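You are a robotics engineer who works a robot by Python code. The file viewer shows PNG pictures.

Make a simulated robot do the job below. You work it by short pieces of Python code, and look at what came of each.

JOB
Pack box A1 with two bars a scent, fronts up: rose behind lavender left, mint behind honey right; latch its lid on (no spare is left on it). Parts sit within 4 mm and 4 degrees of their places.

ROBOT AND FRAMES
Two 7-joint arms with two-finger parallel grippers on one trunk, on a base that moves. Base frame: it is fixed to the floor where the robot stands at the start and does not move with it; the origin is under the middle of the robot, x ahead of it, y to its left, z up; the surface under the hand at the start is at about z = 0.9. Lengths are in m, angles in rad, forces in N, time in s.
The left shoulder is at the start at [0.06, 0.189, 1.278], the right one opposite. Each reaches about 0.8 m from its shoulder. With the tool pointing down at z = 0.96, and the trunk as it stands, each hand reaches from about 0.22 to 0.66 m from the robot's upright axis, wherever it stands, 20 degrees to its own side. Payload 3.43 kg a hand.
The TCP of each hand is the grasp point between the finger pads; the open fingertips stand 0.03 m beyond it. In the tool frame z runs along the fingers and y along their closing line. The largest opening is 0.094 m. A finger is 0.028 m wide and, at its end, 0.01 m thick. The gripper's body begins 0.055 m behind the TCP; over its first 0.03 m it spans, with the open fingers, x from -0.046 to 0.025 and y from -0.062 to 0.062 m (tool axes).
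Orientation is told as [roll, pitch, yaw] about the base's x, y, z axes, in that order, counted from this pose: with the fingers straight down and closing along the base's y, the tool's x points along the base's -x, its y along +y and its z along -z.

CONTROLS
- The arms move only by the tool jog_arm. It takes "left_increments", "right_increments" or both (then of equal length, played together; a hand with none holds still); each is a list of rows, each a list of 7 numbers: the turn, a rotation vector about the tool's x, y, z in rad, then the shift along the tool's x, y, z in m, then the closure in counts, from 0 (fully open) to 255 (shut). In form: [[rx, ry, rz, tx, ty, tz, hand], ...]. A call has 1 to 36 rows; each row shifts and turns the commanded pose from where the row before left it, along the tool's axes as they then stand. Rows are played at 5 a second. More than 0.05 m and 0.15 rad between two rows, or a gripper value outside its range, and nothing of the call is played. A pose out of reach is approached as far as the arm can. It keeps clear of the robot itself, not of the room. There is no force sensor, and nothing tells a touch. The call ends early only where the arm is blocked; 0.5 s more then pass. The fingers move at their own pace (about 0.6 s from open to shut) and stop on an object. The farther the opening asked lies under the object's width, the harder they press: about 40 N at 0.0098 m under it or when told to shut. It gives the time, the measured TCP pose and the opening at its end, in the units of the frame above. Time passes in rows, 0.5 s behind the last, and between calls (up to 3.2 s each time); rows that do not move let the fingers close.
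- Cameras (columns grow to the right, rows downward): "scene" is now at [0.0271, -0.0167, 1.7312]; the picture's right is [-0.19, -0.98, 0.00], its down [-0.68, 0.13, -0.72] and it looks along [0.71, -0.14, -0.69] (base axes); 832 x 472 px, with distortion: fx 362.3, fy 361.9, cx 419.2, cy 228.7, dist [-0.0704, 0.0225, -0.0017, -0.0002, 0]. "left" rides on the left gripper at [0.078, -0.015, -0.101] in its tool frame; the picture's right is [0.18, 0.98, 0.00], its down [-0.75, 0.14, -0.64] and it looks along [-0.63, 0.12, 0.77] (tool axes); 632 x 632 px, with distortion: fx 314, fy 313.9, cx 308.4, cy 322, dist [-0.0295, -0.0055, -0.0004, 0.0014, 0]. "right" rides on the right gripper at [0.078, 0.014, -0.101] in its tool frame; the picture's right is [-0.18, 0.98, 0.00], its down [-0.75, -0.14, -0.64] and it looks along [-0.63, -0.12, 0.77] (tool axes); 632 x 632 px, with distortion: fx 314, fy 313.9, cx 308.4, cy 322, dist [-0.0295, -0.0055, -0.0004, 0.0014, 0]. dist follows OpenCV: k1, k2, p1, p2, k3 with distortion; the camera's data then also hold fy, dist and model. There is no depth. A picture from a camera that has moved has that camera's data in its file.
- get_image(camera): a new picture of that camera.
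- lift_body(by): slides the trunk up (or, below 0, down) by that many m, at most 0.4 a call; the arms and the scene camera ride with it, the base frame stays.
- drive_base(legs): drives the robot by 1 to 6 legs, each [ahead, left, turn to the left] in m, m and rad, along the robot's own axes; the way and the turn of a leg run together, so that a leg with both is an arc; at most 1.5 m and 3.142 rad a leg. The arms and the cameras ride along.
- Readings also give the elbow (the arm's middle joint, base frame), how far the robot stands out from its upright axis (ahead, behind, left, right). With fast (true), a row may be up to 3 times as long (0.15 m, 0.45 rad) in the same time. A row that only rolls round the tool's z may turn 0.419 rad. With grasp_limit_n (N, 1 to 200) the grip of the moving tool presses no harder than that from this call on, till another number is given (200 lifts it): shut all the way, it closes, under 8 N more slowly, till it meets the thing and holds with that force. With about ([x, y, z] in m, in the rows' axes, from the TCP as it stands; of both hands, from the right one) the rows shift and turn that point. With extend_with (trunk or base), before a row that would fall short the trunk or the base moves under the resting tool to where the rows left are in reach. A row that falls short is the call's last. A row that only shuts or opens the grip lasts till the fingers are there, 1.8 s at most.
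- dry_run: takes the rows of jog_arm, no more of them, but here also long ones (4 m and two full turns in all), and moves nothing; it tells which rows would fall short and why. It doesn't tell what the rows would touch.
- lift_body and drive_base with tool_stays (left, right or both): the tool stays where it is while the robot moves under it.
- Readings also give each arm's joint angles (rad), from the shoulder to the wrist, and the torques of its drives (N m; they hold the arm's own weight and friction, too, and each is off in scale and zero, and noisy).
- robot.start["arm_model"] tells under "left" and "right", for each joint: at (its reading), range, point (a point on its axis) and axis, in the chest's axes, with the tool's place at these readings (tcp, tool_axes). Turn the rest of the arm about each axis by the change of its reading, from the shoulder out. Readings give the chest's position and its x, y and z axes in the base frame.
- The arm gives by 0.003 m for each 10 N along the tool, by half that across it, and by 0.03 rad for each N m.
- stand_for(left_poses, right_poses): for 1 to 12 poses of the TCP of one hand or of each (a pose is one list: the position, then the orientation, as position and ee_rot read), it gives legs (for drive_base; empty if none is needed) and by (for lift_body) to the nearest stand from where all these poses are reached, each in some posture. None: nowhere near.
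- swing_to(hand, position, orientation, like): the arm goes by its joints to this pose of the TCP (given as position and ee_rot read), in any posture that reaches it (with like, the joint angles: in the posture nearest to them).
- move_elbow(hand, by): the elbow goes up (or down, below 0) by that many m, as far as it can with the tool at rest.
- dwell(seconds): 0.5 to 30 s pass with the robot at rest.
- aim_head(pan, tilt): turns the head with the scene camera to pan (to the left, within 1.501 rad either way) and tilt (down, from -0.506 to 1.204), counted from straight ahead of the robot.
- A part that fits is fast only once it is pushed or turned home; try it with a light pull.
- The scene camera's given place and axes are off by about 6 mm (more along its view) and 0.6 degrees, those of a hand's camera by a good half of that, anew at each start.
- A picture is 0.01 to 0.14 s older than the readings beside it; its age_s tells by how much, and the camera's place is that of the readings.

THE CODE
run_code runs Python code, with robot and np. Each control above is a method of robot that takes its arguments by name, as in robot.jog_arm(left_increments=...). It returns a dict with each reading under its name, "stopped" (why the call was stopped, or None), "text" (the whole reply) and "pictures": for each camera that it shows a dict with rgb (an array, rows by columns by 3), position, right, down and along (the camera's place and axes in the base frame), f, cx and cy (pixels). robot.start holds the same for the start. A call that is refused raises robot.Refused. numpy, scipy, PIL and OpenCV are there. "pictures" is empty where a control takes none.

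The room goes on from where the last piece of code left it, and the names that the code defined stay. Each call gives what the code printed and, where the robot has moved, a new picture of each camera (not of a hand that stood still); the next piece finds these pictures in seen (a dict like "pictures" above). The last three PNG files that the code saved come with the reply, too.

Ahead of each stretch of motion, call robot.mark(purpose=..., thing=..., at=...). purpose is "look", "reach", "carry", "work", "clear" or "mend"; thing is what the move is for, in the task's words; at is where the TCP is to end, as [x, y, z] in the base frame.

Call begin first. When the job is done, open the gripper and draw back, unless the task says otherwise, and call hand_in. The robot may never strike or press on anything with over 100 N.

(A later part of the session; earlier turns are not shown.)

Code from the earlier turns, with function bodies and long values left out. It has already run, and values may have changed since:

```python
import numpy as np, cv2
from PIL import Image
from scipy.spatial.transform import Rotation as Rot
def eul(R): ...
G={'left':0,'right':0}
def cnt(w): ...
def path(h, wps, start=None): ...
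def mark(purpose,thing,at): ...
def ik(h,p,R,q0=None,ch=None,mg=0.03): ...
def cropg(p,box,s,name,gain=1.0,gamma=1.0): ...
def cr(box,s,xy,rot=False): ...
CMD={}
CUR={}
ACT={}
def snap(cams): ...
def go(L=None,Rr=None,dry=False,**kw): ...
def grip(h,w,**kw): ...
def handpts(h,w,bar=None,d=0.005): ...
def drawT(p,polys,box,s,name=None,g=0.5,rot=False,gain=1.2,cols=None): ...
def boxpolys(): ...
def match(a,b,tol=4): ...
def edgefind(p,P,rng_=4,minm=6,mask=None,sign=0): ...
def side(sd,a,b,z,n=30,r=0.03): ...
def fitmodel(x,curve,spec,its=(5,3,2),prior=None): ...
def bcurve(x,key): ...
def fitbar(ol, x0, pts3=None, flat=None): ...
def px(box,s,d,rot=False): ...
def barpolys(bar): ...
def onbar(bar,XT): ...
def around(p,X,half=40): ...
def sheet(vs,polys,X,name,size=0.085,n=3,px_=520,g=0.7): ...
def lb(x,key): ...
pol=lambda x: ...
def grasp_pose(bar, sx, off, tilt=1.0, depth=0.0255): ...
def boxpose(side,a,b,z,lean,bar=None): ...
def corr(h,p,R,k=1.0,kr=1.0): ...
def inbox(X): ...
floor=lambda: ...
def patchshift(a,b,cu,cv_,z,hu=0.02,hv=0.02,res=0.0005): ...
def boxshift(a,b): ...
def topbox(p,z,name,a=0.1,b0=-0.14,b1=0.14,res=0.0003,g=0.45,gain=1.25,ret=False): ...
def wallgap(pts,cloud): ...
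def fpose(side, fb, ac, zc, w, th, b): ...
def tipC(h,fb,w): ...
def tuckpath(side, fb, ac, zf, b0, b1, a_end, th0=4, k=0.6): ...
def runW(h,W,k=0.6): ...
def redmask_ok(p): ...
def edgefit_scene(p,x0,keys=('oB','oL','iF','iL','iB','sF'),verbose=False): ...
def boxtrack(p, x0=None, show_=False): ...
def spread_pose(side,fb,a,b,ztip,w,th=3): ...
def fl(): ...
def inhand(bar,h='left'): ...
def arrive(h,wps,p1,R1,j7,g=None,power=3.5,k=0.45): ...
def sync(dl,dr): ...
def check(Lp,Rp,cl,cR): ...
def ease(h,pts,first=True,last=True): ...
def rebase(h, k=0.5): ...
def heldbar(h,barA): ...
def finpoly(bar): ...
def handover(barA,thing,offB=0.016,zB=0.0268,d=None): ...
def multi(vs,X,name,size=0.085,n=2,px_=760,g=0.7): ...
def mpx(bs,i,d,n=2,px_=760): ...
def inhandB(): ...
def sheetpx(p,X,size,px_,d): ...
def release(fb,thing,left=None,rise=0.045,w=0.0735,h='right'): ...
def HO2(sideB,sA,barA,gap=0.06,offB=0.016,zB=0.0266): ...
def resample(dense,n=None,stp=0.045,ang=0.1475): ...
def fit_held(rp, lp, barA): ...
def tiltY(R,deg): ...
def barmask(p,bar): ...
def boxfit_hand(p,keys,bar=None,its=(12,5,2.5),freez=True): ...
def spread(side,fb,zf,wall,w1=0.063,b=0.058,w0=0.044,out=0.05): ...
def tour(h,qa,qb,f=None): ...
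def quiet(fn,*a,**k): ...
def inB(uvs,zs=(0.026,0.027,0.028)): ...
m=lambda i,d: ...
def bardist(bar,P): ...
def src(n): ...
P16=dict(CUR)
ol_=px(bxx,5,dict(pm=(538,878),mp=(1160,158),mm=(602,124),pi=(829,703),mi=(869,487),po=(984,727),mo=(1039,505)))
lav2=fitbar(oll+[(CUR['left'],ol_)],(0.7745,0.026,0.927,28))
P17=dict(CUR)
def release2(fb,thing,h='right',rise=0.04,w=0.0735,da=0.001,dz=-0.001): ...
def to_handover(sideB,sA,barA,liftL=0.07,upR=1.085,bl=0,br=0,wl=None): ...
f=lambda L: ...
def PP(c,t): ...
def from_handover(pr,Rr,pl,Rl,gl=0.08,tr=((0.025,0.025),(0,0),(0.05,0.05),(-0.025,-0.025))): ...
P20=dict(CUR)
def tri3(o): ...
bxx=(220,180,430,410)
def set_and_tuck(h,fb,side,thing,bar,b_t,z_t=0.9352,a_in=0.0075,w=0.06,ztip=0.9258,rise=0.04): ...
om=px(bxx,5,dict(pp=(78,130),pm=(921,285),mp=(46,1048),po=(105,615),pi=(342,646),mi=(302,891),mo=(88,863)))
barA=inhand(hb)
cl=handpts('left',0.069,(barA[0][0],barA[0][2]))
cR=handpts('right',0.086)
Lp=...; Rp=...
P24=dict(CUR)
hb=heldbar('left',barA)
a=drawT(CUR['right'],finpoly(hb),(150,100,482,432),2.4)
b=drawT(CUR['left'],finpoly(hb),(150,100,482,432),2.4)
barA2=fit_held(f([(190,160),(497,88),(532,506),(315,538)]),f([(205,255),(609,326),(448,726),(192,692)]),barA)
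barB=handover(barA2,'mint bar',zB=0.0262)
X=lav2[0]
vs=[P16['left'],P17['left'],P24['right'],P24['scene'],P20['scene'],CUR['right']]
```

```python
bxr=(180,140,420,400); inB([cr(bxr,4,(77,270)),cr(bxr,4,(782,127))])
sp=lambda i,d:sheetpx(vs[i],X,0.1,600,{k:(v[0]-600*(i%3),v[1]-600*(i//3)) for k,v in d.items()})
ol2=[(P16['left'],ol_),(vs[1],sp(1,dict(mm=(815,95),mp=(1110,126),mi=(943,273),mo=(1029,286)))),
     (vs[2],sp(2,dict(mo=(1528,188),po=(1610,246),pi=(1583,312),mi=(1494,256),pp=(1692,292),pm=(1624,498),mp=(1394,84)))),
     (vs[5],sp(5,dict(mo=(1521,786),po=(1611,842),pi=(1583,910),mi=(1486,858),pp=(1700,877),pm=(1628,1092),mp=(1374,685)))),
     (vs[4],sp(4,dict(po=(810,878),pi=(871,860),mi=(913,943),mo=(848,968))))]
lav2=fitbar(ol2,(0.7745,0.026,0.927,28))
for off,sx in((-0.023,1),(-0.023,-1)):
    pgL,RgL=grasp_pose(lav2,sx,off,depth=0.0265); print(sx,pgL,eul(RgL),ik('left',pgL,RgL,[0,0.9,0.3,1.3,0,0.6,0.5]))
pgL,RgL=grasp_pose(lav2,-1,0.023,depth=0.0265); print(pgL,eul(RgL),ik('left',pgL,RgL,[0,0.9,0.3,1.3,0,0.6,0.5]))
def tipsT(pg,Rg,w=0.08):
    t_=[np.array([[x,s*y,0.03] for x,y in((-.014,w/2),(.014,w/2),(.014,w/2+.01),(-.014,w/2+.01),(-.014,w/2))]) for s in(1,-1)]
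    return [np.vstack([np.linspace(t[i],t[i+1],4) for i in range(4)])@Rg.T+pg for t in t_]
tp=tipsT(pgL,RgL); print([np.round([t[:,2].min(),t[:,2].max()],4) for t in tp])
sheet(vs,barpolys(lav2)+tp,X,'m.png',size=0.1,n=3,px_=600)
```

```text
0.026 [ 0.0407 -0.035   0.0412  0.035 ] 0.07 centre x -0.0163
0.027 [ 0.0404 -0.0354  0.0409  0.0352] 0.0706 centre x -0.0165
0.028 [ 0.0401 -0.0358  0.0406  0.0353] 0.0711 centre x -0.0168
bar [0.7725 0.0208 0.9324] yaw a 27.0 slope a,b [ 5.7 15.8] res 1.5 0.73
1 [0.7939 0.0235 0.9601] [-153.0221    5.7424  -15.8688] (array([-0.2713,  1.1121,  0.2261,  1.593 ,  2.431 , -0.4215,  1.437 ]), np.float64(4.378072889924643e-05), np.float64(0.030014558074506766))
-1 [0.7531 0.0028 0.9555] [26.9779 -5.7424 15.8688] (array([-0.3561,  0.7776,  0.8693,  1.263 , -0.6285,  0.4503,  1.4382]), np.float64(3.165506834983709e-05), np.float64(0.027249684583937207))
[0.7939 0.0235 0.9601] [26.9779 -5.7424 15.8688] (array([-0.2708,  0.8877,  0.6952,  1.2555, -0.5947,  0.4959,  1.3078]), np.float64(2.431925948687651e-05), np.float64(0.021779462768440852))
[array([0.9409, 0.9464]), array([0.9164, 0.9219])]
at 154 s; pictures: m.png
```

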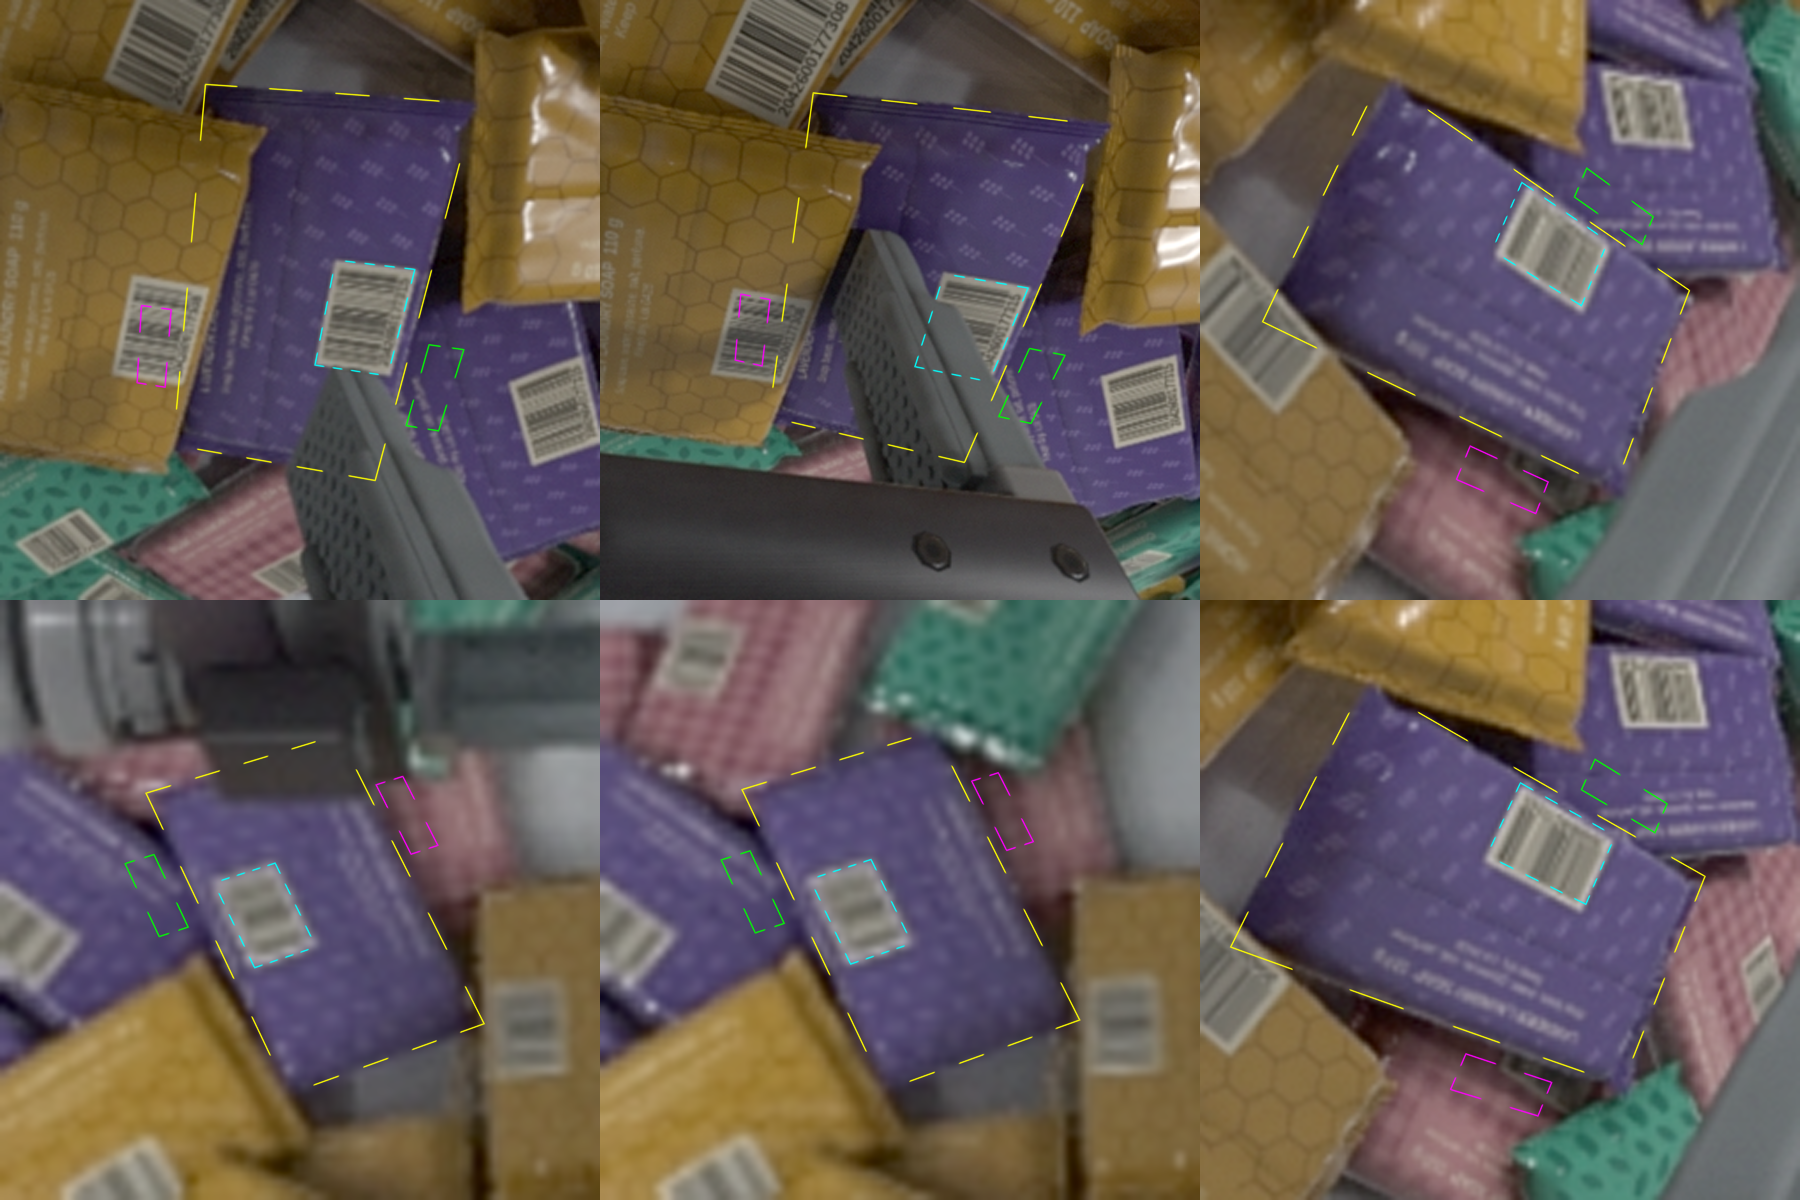

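```python
barB=np.array([-0.0163,0,0.0257])
ol3=[(vs[0],sp(0,dict(mi=(510,378),mo=(573,359),po=(596,447),pi=(533,465)))),(vs[2],sp(2,dict(mo=(1603,70),po=(1676,78),pi=(1692,148),mi=(1616,143)))),
     (vs[5],sp(5,dict(mo=(1611,655),po=(1693,658),pi=(1708,727),mi=(1624,725)))),(vs[1],sp(1,dict(mi=(1102,375),mo=(1173,356),po=(1186,432),pi=(1117,450))))]
lav3=fitbar(ol3,(0.77,0.1,0.93,55))
def rollX(pg,Rg,deg,depth=0.0265):
    R2=Rg@Rot.from_euler('x',deg,degrees=True).as_matrix(); return pg+Rg[:,2]*depth-R2[:,2]*depth,R2
for dr_ in(0,-2,2,4,-4):
    pg,Rg=rollX(*grasp_pose(lav2,-1,0.023,depth=0.0268),dr_); HP=handpts('left',0.077,d=0.002)@Rg.T+pg
    print(dr_,np.round(eul(Rg),1),round(bardist(lav3,HP),4),round(HP[:,2].min(),4))
```

```text
bar [0.7764 0.1034 0.9341] yaw a 56.1 slope a,b [13.7  0.2] res 3.2 1.05
0 [27.  -5.7 15.9] 0.0064 0.9171
-2 [27.  -5.7 17.9] 0.0077 0.9155
2 [27.  -5.7 13.9] 0.0051 0.9187
4 [27.  -5.7 11.9] 0.0037 0.9203
-4 [27.  -5.7 19.9] 0.0091 0.9139
at 154 s; pictures: none, as the robot has not moved
```

```python
rebase('left');rebase('right')
pgL,RgL=rollX(*grasp_pose(lav2,-1,0.023,depth=0.0268),2.5)
p1,R1=boxpose(-1,0.028,-0.0585,1.075,1)
Lp,Rp=from_handover(p1,R1,pgL-RgL[:,2]*0.085,RgL,gl=0.078)
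cl=handpts('left',0.084); cR=handpts('right',0.069,(barB[0],barB[2]))
print(check(Lp,Rp,cl,cR))
```

```text
right q1 [0.1623 0.6871 0.3543 1.523  0.0075 0.56   1.3397] 0.0 0.0
left q1 [-0.304   0.6807  0.5829  1.491  -0.4778  0.532   1.2171] 0.0 0.02
29 every row is in reach
gaps [0.03  0.067 0.063 0.066 0.076 0.089 0.103 0.119 0.14  0.166 0.194 0.225 0.245 0.257 0.269 0.281 0.292 0.299 0.305 0.304 0.299 0.293 0.288 0.281
 0.272 0.259 0.245 0.211 0.178]
L min z [1.138 1.138 1.137 1.137 1.136 1.136 1.136 1.135 1.135 1.135 1.135 1.134 1.133 1.133 1.132 1.132 1.132 1.131 1.13  1.127 1.125 1.122 1.119 1.112
 1.104 1.093 1.07  1.036 1.001] max u 0.87 v -0.104 0.179
R min z [1.146 1.146 1.146 1.146 1.146 1.146 1.145 1.145 1.145 1.145 1.144 1.143 1.142 1.14  1.139 1.137 1.135 1.132 1.129 1.124 1.119 1.114 1.11  1.107
 1.103 1.099 1.094 1.083 1.066] max u 0.901 v -0.487 -0.13
wall [9000. 9000. 9000. 9000. 9000. 9000. 9000. 9000. 9000. 9000. 9000. 9000. 9000. 9000. 9000. 9000. 9000. 9000. 9000. 9000. 9000. 9000. 9000. 9000.
 9000. 9000. 9000. 9000. 9000.]
29 every row is in reach
True
at 154 s; pictures: scene
```

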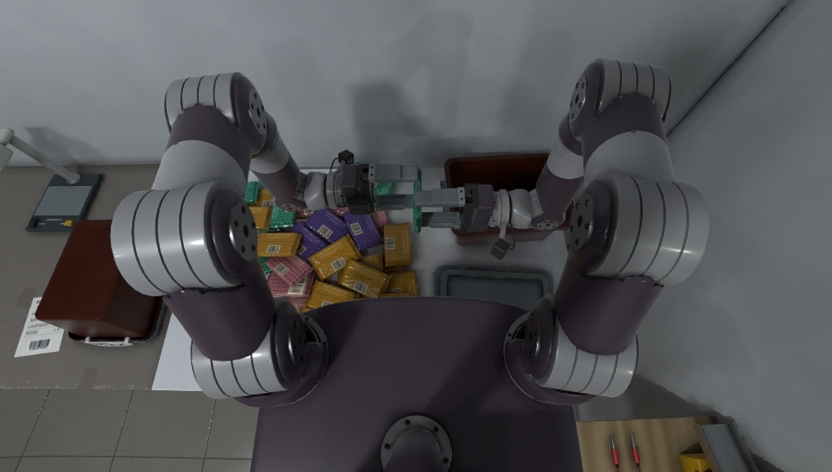

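```python
mark('carry','mint bar',boxpose(-1,0.030,-0.0585,0.9415,1)[0])
go(Lp,Rp,grasp_limit_n=25); snap(['scene']); P25=dict(CUR)
nb=boxfit_hand(CUR['right'],['oF','oB','oR'],barB); nb2=boxtrack(CUR['scene'])
drawT(CUR['left'],barpolys(lav2)+tipsT(pgL,RgL,0.077),(170,110,470,410),4,'c.png')
topbox(CUR['right'],0.9269,'t.png',a=0.09,b0=-0.13,b1=0.06,res=0.00022)
```

```text
left at [0.7959 0.0045 1.042 ] ypr [27.  -6.  13.1] act-cmd [ 0.9  1.3 -0.9] [-0.16 -0.34  0.02] read-act [ 0.7 -0.7  1. ] w 0.0779 q [-0.298, 0.723, 0.473, 1.588, -0.51, 0.496, 1.25]
right at [ 0.8516 -0.376   1.0989] ypr [-86.2   0.3   1.1] act-cmd [ 0.7  0.8 -1.8] [ 0.28 -0.12  0.19] read-act [-1.6 -0.4  0.6] w 0.0683 q [0.161, 0.749, 0.206, 1.639, 0.016, 0.529, 1.33]
[('oF', 28, -0.0, 0.2), ('oB', 24, 0.0, 0.3), ('oR', 3, 0.0, 0.2)] [ 0.821  -0.3361] 3.41 dz 0.9
box [ 0.8211 -0.3342] 3.72 med 5.5
at 161 s; pictures: scene, right, left, c.png, t.png
```

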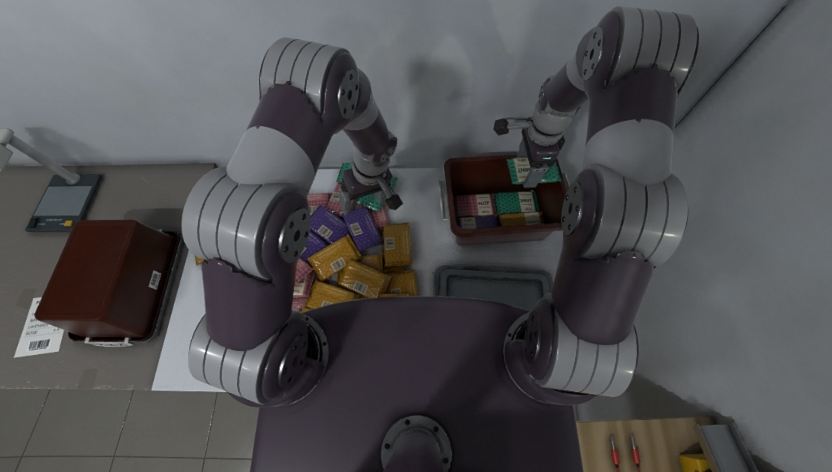

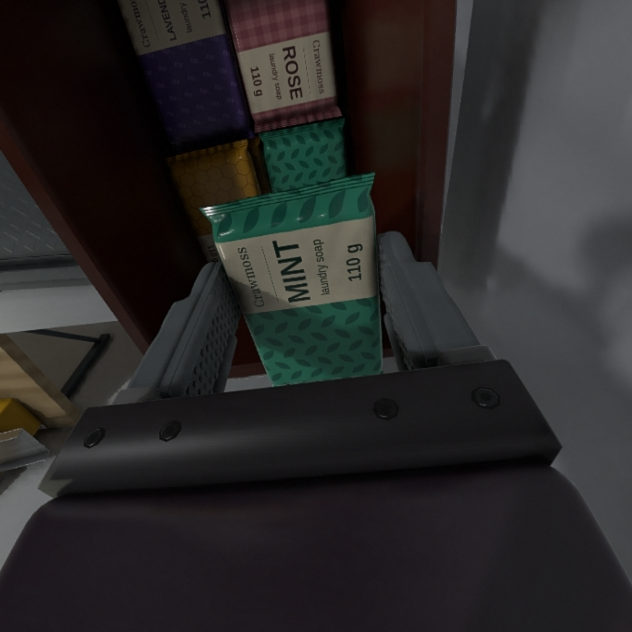

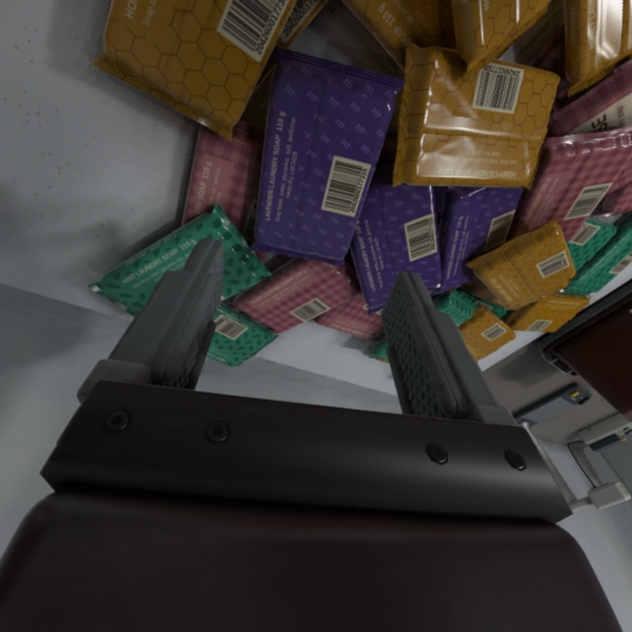

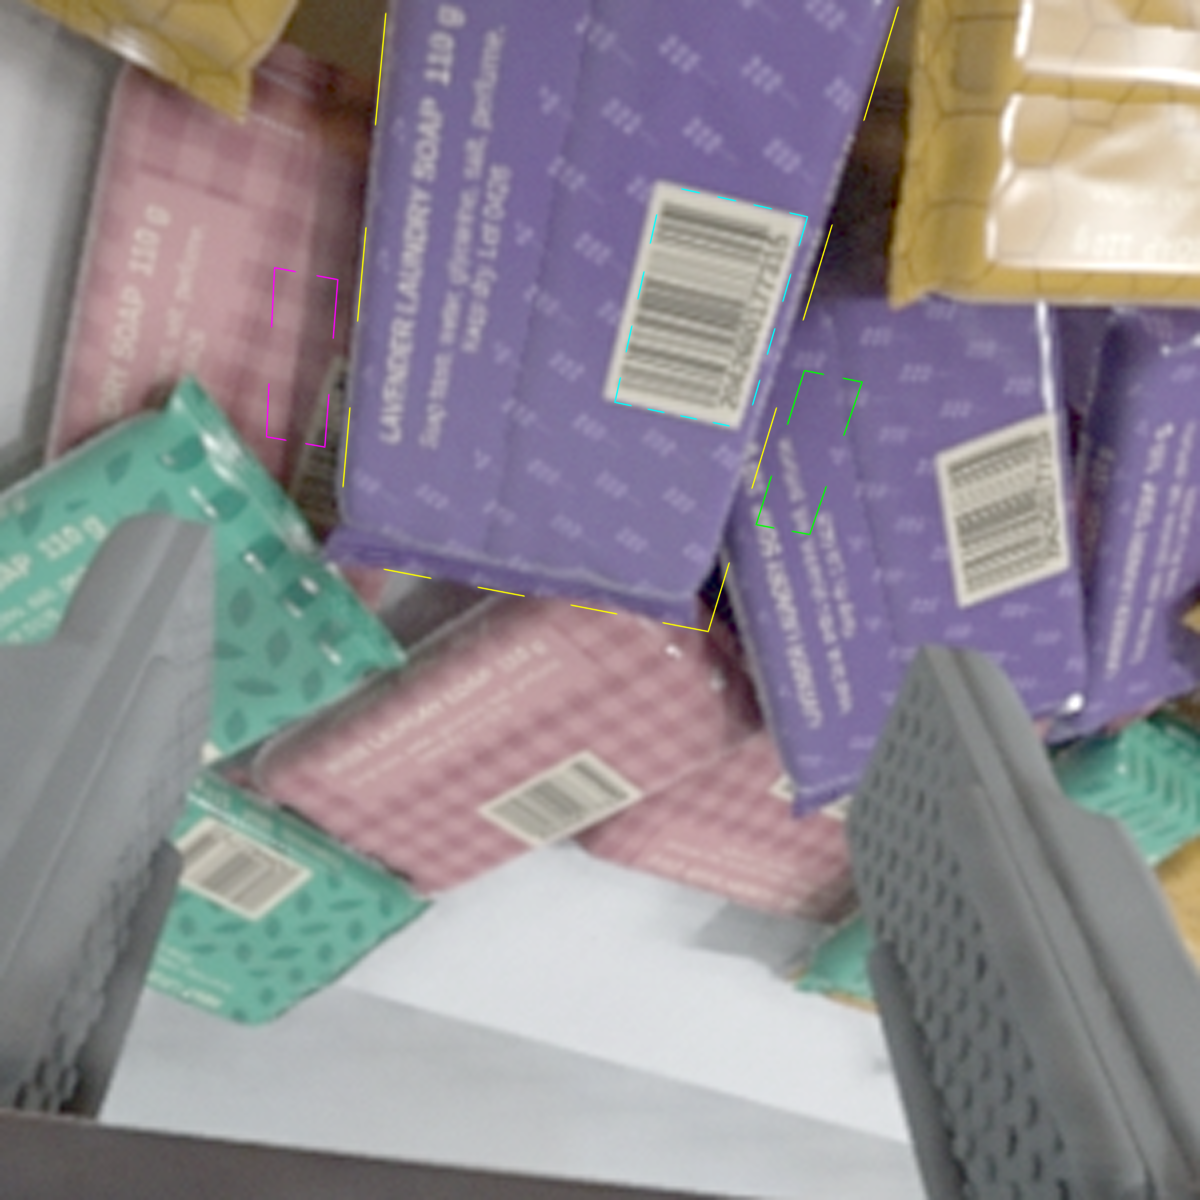

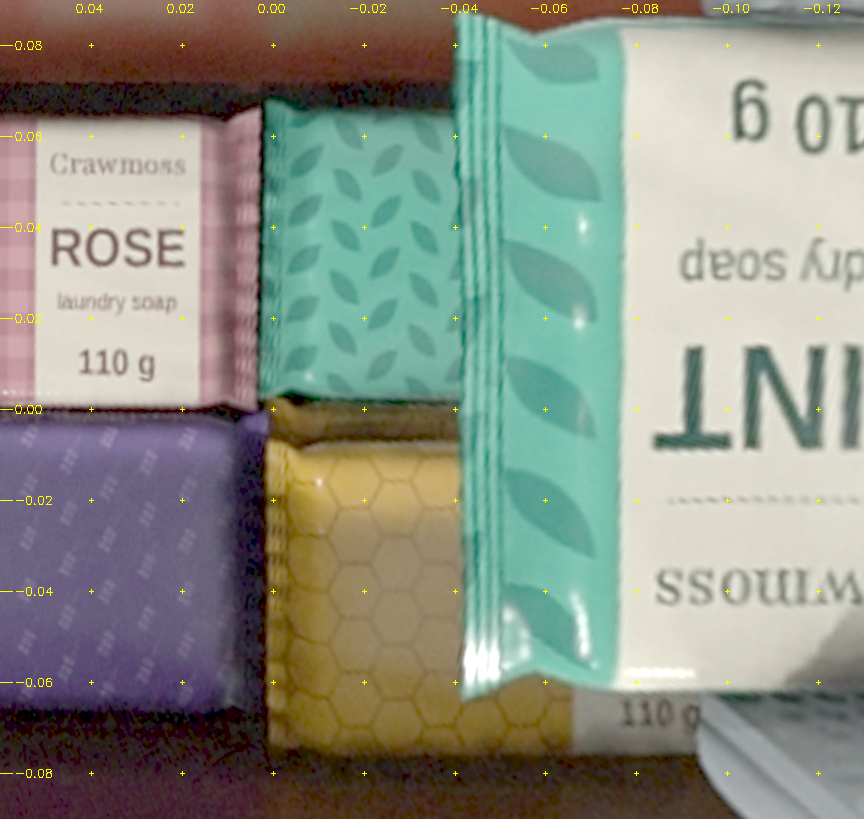

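```python
bxx=(170,110,470,410); o5=px(bxx,4,dict(mi=(657,181),mo=(808,215),po=(738,430),pi=(603,399),pm=(322,557),pp=(698,622)))
lav2=fitbar(ol2+[(CUR['left'],o5)]*3,(0.7745,0.026,0.927,28))
pgL,RgL=rollX(*grasp_pose(lav2,-1,0.020,depth=0.0272),2.5,0.0272)
pl,Rl=corr('left',pgL,RgL,0.6,0.7)
Lp=path('left',[(pl-Rl[:,2]*0.03,Rl,cnt(0.078),2),(pl-Rl[:,2]*0.008,None,None,2),(pl,None,None,2)])
pt,Rt=boxpose(-1,0.030,-0.0585,0.962,1); pr,Rr=corr('right',pt,Rt,0.6,0.7)
Rp=ease('right',path('right',[(pr,Rr,None,4)]))
print(len(Lp),len(Rp),wallgap(Rp,cR))
assert go(Lp,Rp,dry=True)
go(Lp,Rp,grasp_limit_n=25); snap(['scene']); P26=dict(CUR)
print('bar',inbox(ACT['right'][0]+ACT['right'][1]@barB), 'left err',ACT['left'][1].T@(ACT['left'][0]-pgL))
bxx=(200,30,480,330); cropg(CUR['left'],bxx,4,'c.png',1.15,0.55)
topbox(CUR['right'],0.9269,'t.png',a=0.09,b0=-0.13,b1=0.06,res=0.00022)
```

```text
bar [0.7723 0.019  0.9336] yaw a 26.1 slope a,b [ 5.  14.1] res 2.8 0.8
6 6 [9000.  9000.    12.7    9.5    7.4    6.3]
6 every row is in reach
left at [0.7905 0.0192 0.9636] ypr [26.1 -5.  11.7] act-cmd [ 0.5 -1.8  1.2] [-0.09 -0.22  0.04] read-act [-0.9  0.9 -0.1] w 0.0779 q [-0.251, 0.904, 0.564, 1.447, -0.635, 0.361, 1.328]
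right at [ 0.8531 -0.3748  0.9906] ypr [-86.7  -0.1   0.9] act-cmd [0.5 2.3 1.8] [ 0.04  0.   -0.16] read-act [-2.  -0.6  0.1] w 0.0683 q [0.155, 1.016, 0.269, 1.475, -0.002, 0.365, 1.358]
bar [[ 0.0301 -0.0567  0.9649]] left err [ 0.001  -0.0019 -0.0023]
at 163 s; pictures: scene, right, left, c.png, t.png
```

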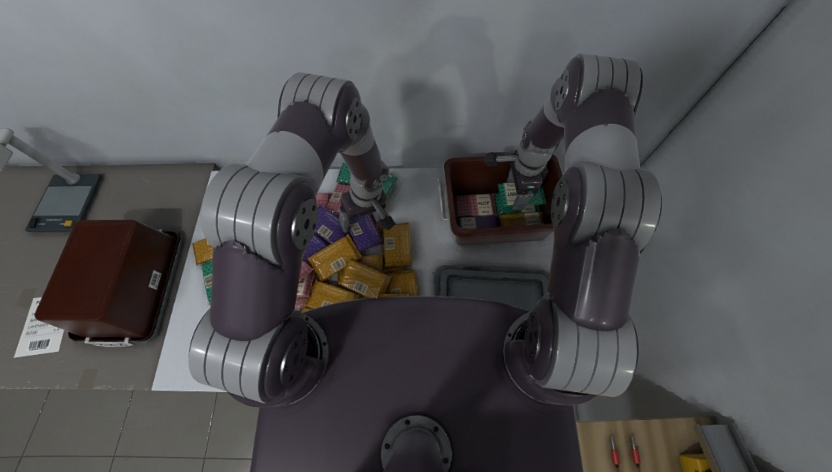

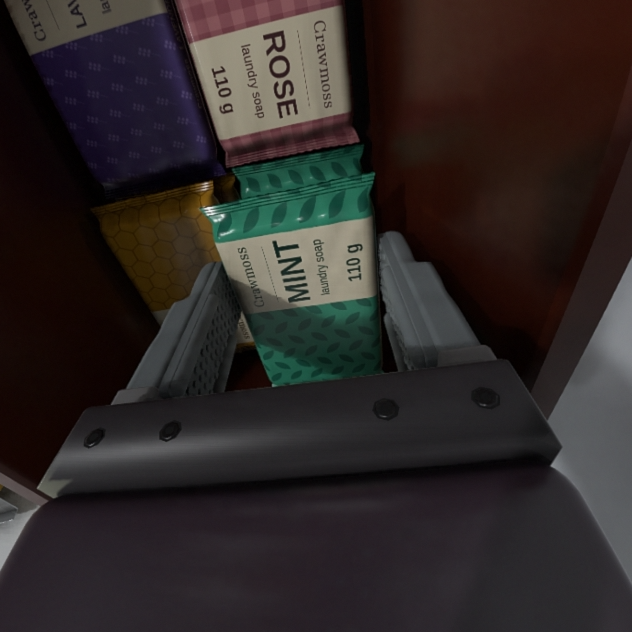

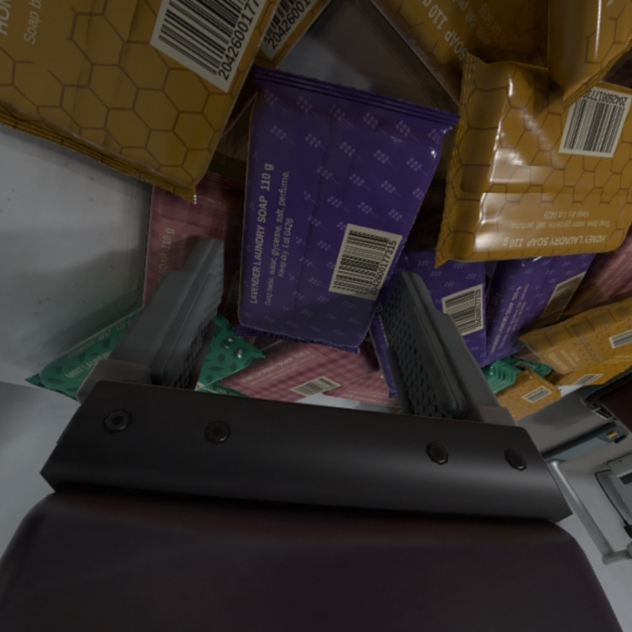

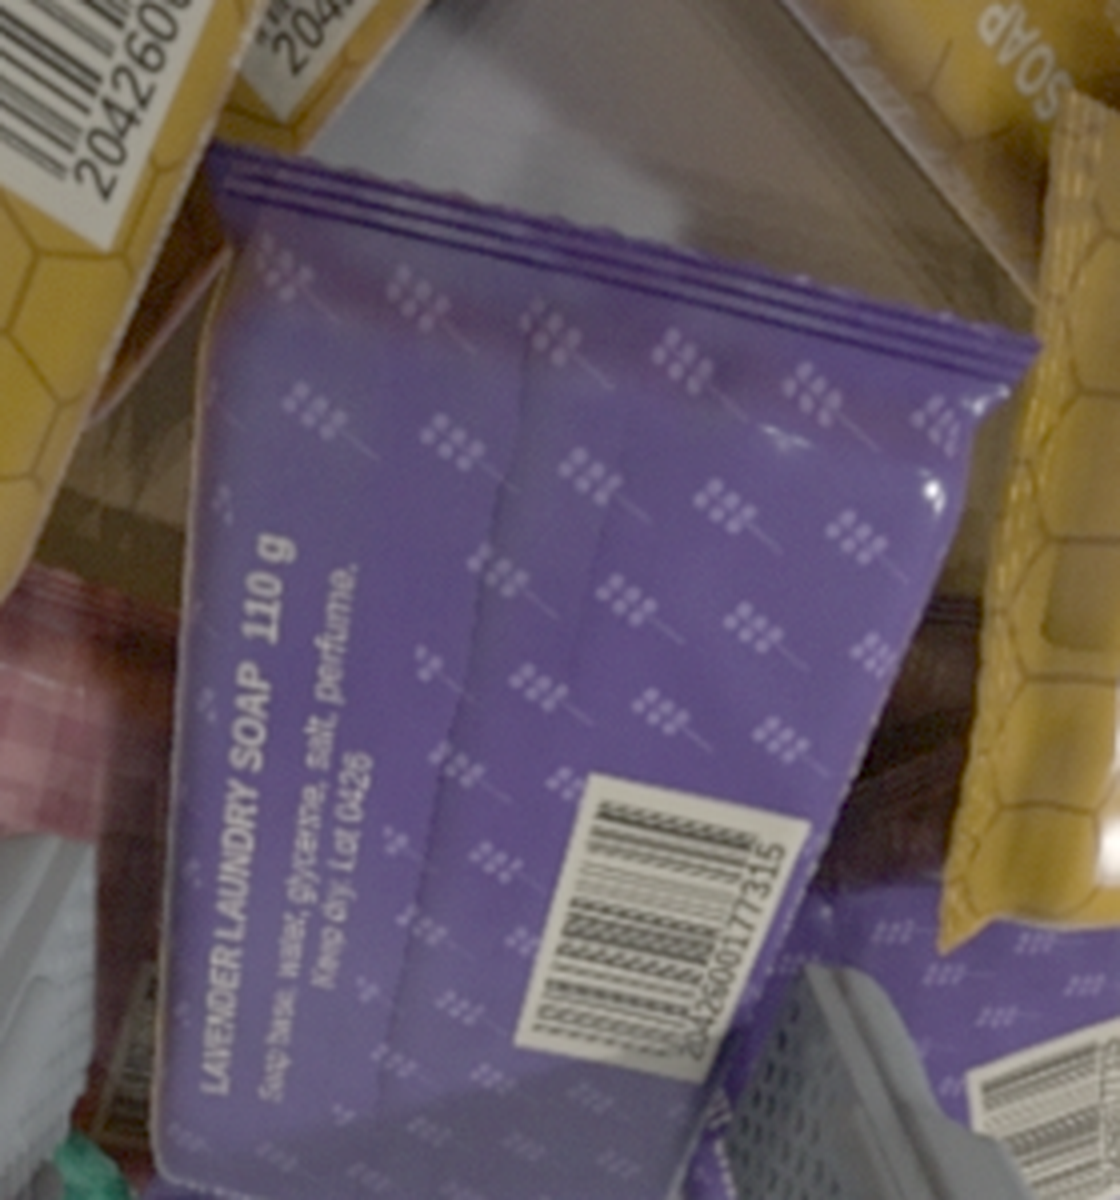

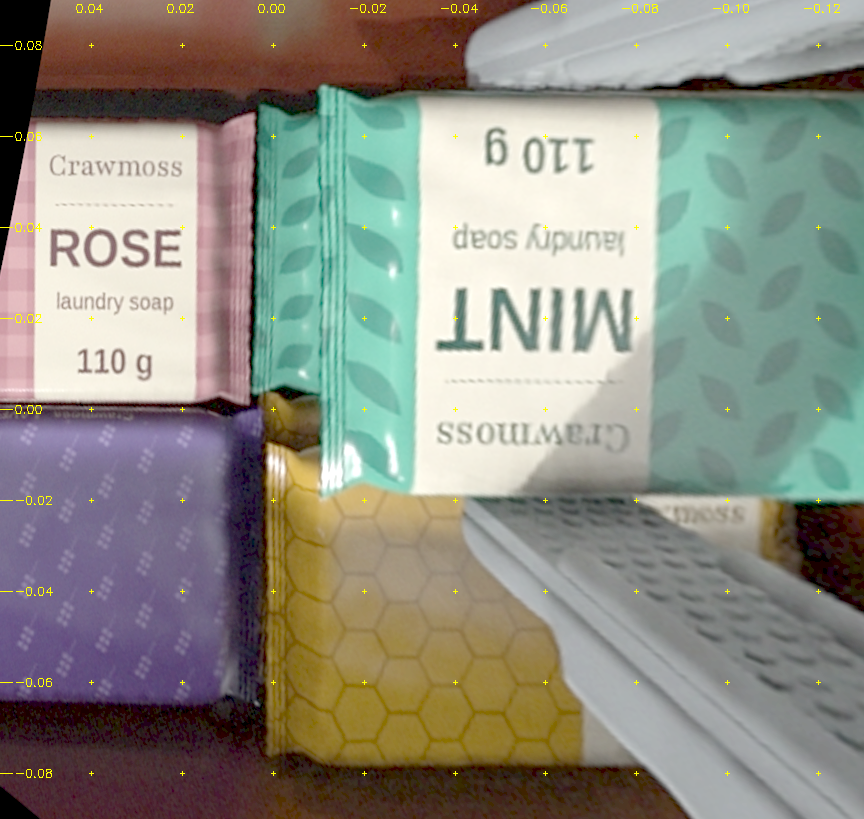

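```python
o6=px(bxx,4,dict(mi=(591,772),mo=(812,822),po=(703,1082),pi=(514,1043),mm=(203,142),mp=(1041,342)))
hb=fitbar([(CUR['left'],o6)],(0.7745,0.026,0.927,28)); p,R=ACT['left']; print(R.T@(hb[0]-p), np.degrees(Rot.from_matrix(R.T@hb[1]@np.diag([-1,1,-1])).as_rotvec()))
print(np.round((handpts('left',0.078)@R.T+p)[:,2].min(),4))
```

```text
bar [0.7729 0.0189 0.9333] yaw a 26.6 slope a,b [ 3.7 17.6] res 1.2 0.47
[0.0185 0.0014 0.0298] [-5.9661  1.3327 -0.1451]
0.9232
at 163 s; pictures: none, as the robot has not moved
```

```python
p,R=CMD['left']; p2,R2=rollX(p+R@[-0.001,0.0012,0.0026],R,-3.3,0.03); print(eul(R2))
Lp=path('left',[(p2,R2,None,3)])
pt,Rt=boxpose(-1,0.030,-0.0585,0.9415,1); pr,Rr=corr('right',pt,Rt,0.8,0.7)
Rp=ease('right',path('right',[(pr,Rr,None,2)]),first=False)
go(Lp,Rp,grasp_limit_n=25)
print('bar',inbox(ACT['right'][0]+ACT['right'][1]@barB), tipC('right',1,0.069))
lb=ACT['left'][1].T@(hb[0]-ACT['left'][0]); print('lav in left',lb); assert lb[2]<0.0287
mark('reach','lavender bar',CMD['left'][0]); grip('left',0.0,grasp_limit_n=25); snap(['scene']); P27=dict(CUR)
bxx=(200,50,480,360); cropg(CUR['left'],bxx,4,'c.png',1.15,0.55)
topbox(CUR['right'],0.9269,'t.png',a=0.09,b0=-0.13,b1=0.06,res=0.00022)
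```

```text
[26.0409 -4.8211 15.203 ]
left at [0.7906 0.0203 0.9587] ypr [25.9 -4.8 15.2] act-cmd [-0.5 -1.3 -1.1] [-0.03 -0.04 -0.13] read-act [-0.2 -0.6  0.7] w 0.0779 q [-0.272, 0.944, 0.539, 1.408, -0.627, 0.438, 1.328]
right at [ 0.8528 -0.376   0.9669] ypr [-86.1  -0.    1.1] act-cmd [0.3 2.5 1.1] [ 0.02 -0.05  0.16] read-act [-0.9 -1.4  0.8] w 0.0683 q [0.159, 1.079, 0.278, 1.428, 0.01, 0.339, 1.333]
bar [[ 0.03   -0.0578  0.9412]] [[-0.0045 -0.0417  0.9362]
 [ 0.0645 -0.0413  0.9375]]
lav in left [ 0.0186 -0.      0.0248]
left at [0.7905 0.0217 0.9598] ypr [25.8 -5.1 15. ] act-cmd [-0.6  0.1 -0. ] [-0.06 -0.31 -0.27] read-act [ 0.  -1.4 -0.2] w 0.0686 q [-0.272, 0.937, 0.546, 1.41, -0.641, 0.435, 1.342]
at 165 s; pictures: scene, right, left, c.png, t.png
```

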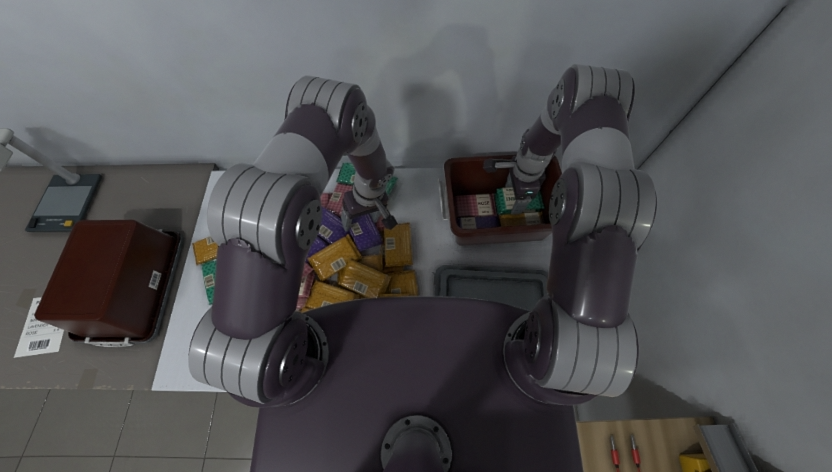

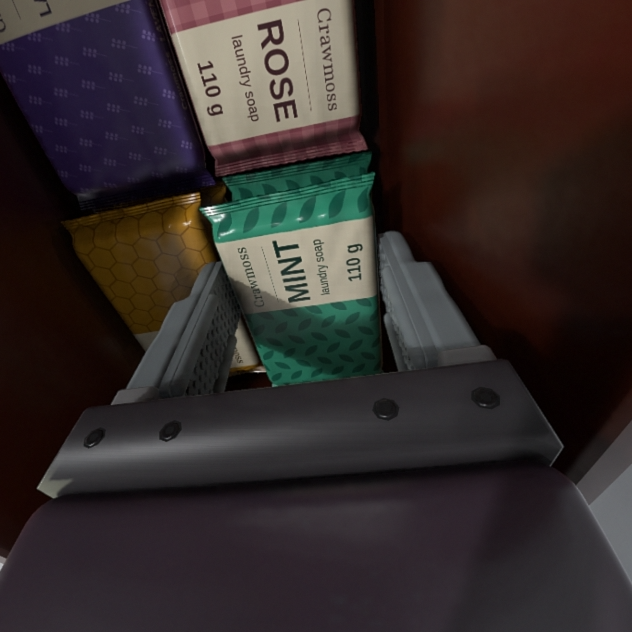

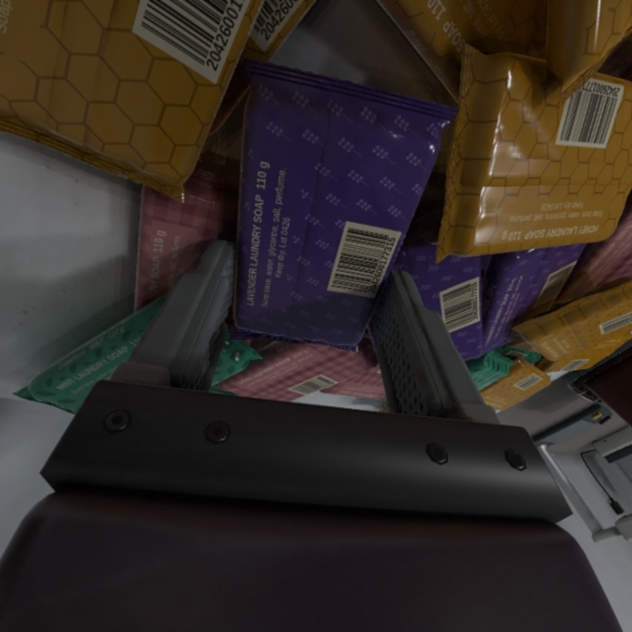

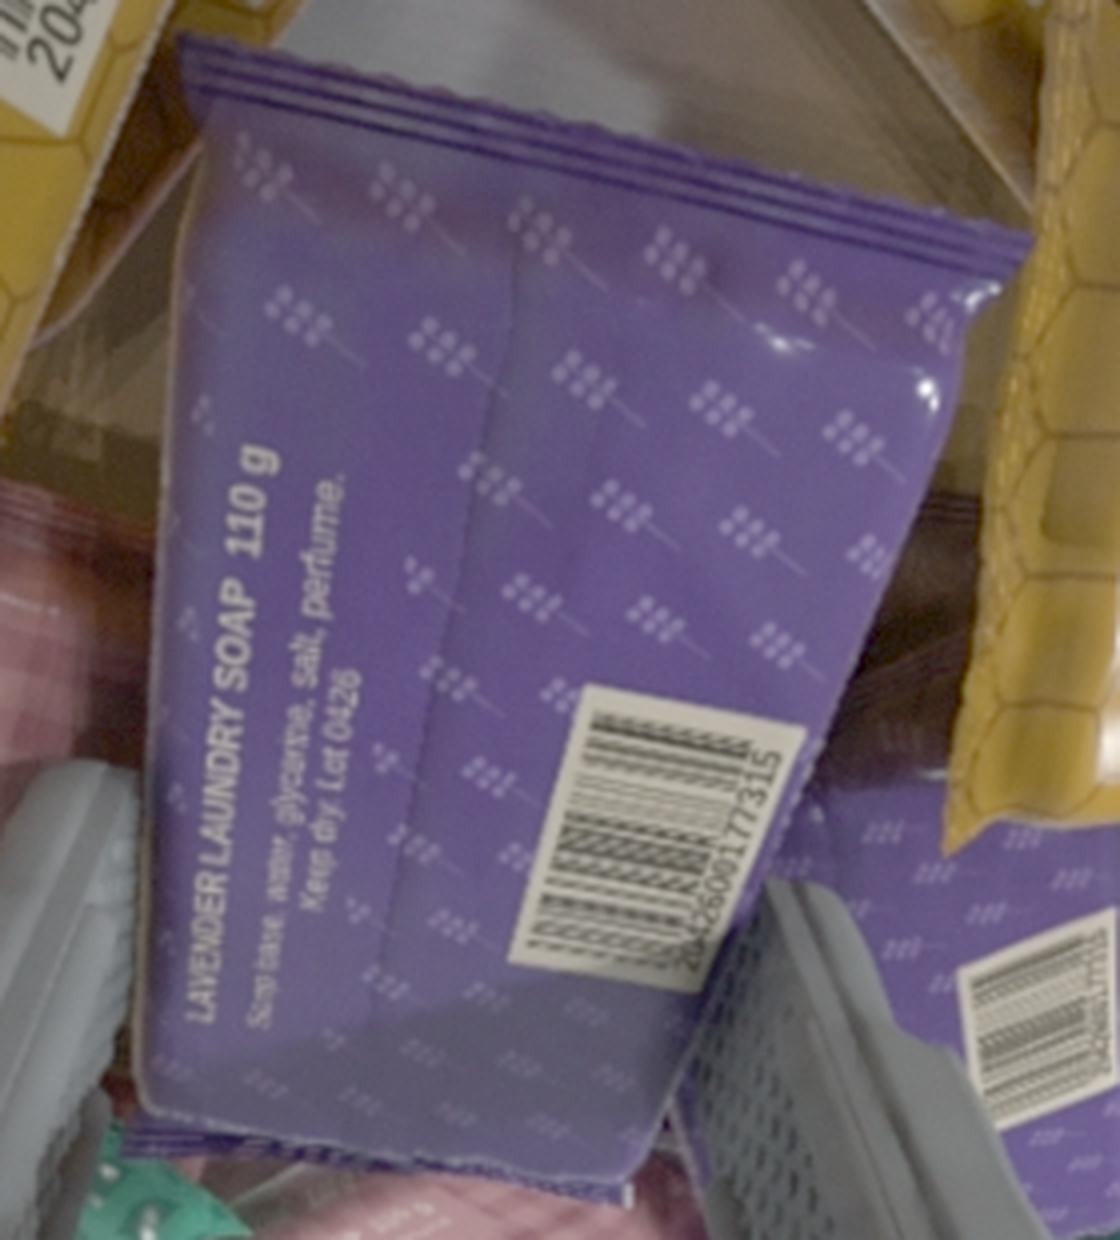

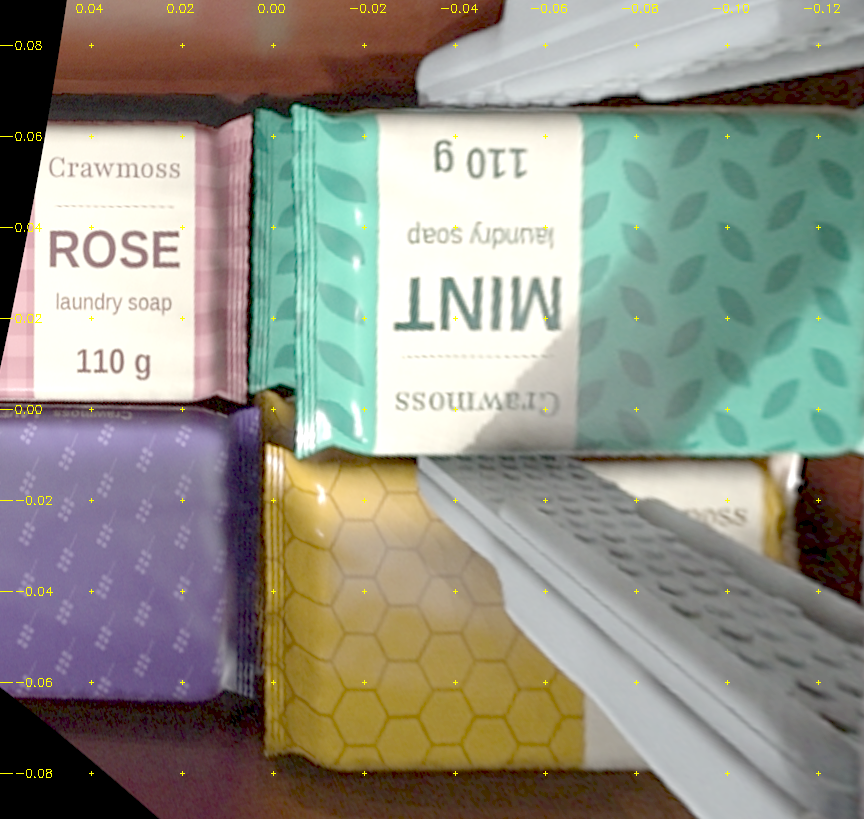

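```python
release2(1,'mint bar',da=0.0,dz=-0.0005); P28=dict(CUR)
topbox(CUR['right'],0.9269,'t.png',a=0.09,b0=-0.13,b1=0.06,res=0.00022)
o7=px(bxx,4,dict(mi=(586,683),mo=(807,729),po=(701,991),pi=(507,958),mm=(174,30),mp=(1037,236),pm=(118,1157),pp=(633,1207)))
hb=fitbar([(CUR['left'],o7)],(0.7745,0.026,0.927,28)); barA=inhand(hb); p,R=ACT['left']; print(barA[0],R.T@(hb[0]-p), np.degrees(Rot.from_matrix(R.T@hb[1]@np.diag([-1,1,-1])).as_rotvec()))
```

```text
right at [ 0.8511 -0.3786  1.006 ] ypr [-86.2   0.2   0.9] act-cmd [2.5 0.2 0.7] [0.19 0.13 0.13] read-act [-2.4  1.1 -0.2] w 0.0731 q [0.164, 0.967, 0.274, 1.504, 0.016, 0.382, 1.326]
bar [0.7717 0.0197 0.9324] yaw a 25.7 slope a,b [ 4.6 15.8] res 3.3 1.04
[0.0201 0.     0.0265] [ 0.0201 -0.0005  0.0265] [-0.8333  0.4147  0.227 ]
at 167 s; pictures: scene, right, t.png
```

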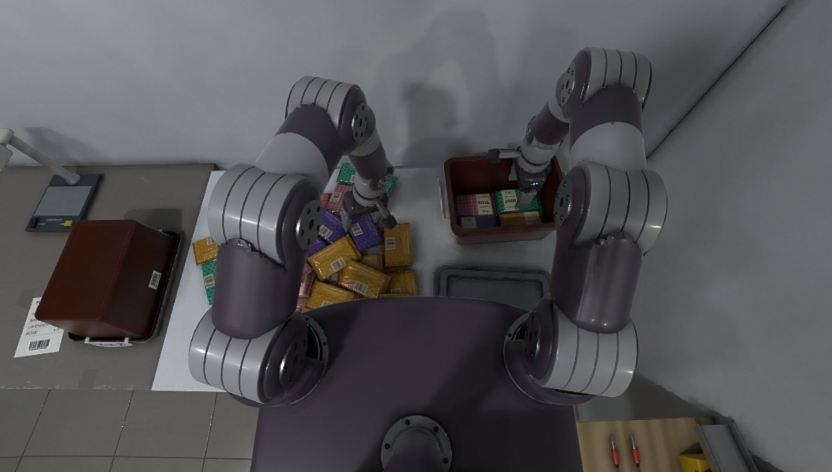

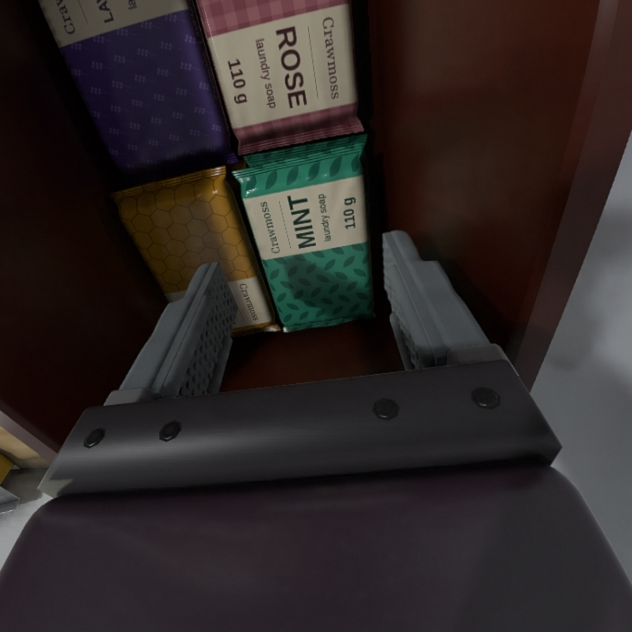

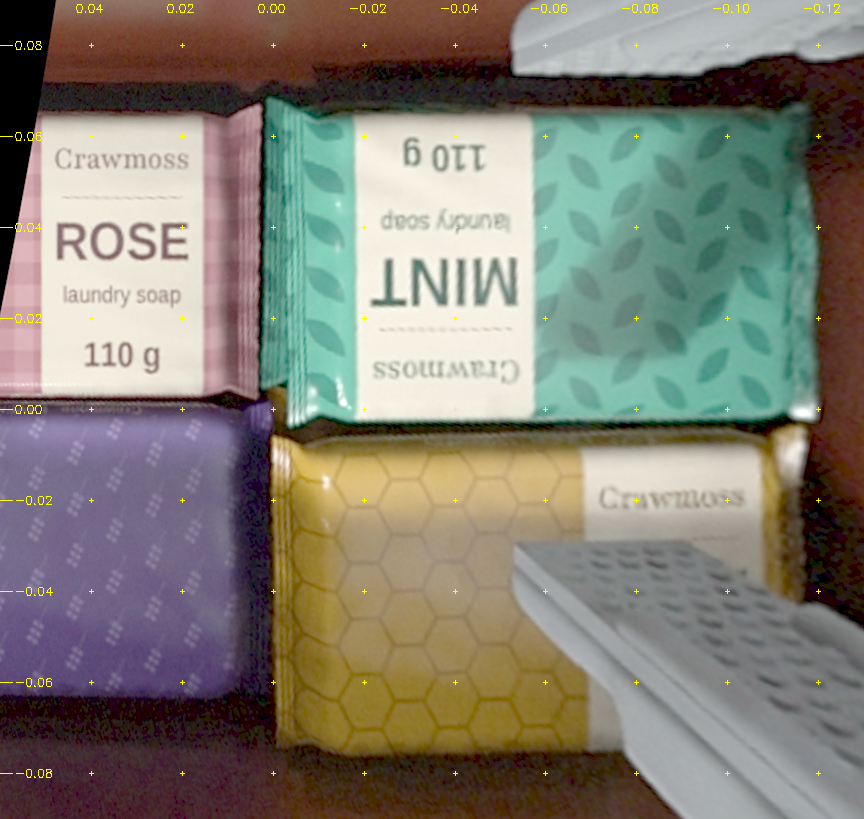

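```python
rebase('left');rebase('right')
cl=handpts('left',0.069,(barA[0][0],barA[0][2])); cR=handpts('right',0.086)
p,R=CMD['left']; dv=np.array([0,0,1.0])-R[:,2]; dv/=np.linalg.norm(dv)
for bl,br in((0,0),(0.025,0),(0,0.025),(-0.025,0),(0,-0.025)):
    Lp,Rp=to_handover(1,1,barA,bl=bl,br=br,wl=[(p+dv*0.08,None)])
    if check(Lp,Rp,cl,cR): break
```

```text
left qa [-0.2903  0.744   0.4816  1.5596 -0.5113  0.5316  1.219 ] q1 [ 0.1651  0.6323  0.7261  1.8829 -1.7431 -1.5544 -1.6703] 0.0 0.0
right qa [0.1685 0.7552 0.2457 1.6454 0.0098 0.4786 1.3281] q1 [ 0.3342  0.7016  0.6363  1.7591 -1.9043 -1.5846 -1.5297] 0.0 0.0
gaps [0.192 0.187 0.181 0.201 0.223 0.24  0.256 0.274 0.292 0.31  0.326 0.337 0.343 0.349 0.351 0.348 0.343 0.34  0.337 0.333 0.322 0.301 0.276 0.25
 0.224 0.196 0.168 0.142 0.121 0.101 0.079 0.061 0.049 0.045 0.048 0.049]
L min z [0.923 0.948 0.986 1.021 1.048 1.074 1.094 1.107 1.114 1.114 1.112 1.109 1.106 1.104 1.103 1.103 1.104 1.106 1.108 1.11  1.113 1.116 1.119 1.122
 1.125 1.128 1.132 1.135 1.138 1.142 1.144 1.144 1.145 1.145 1.145 1.145] max u 0.854 v -0.138 0.16
R min z [0.989 1.018 1.056 1.068 1.078 1.089 1.098 1.106 1.114 1.121 1.127 1.133 1.136 1.137 1.138 1.138 1.138 1.137 1.136 1.135 1.135 1.134 1.134 1.134
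 1.134 1.135 1.135 1.135 1.135 1.135 1.136 1.136 1.136 1.137 1.137 1.137] max u 0.907 v -0.479 -0.172
wall [   8.5   16.8 9000.  9000.  9000.  9000.  9000.  9000.  9000.  9000.  9000.  9000.  9000.  9000.  9000.  9000.  9000.  9000.  9000.  9000.  9000.
 9000.  9000.  9000.  9000.  9000.  9000.  9000.  9000.  9000.  9000.  9000.  9000.  9000.  9000.  9000. ]
36 every row is in reach
at 167 s; pictures: scene
```

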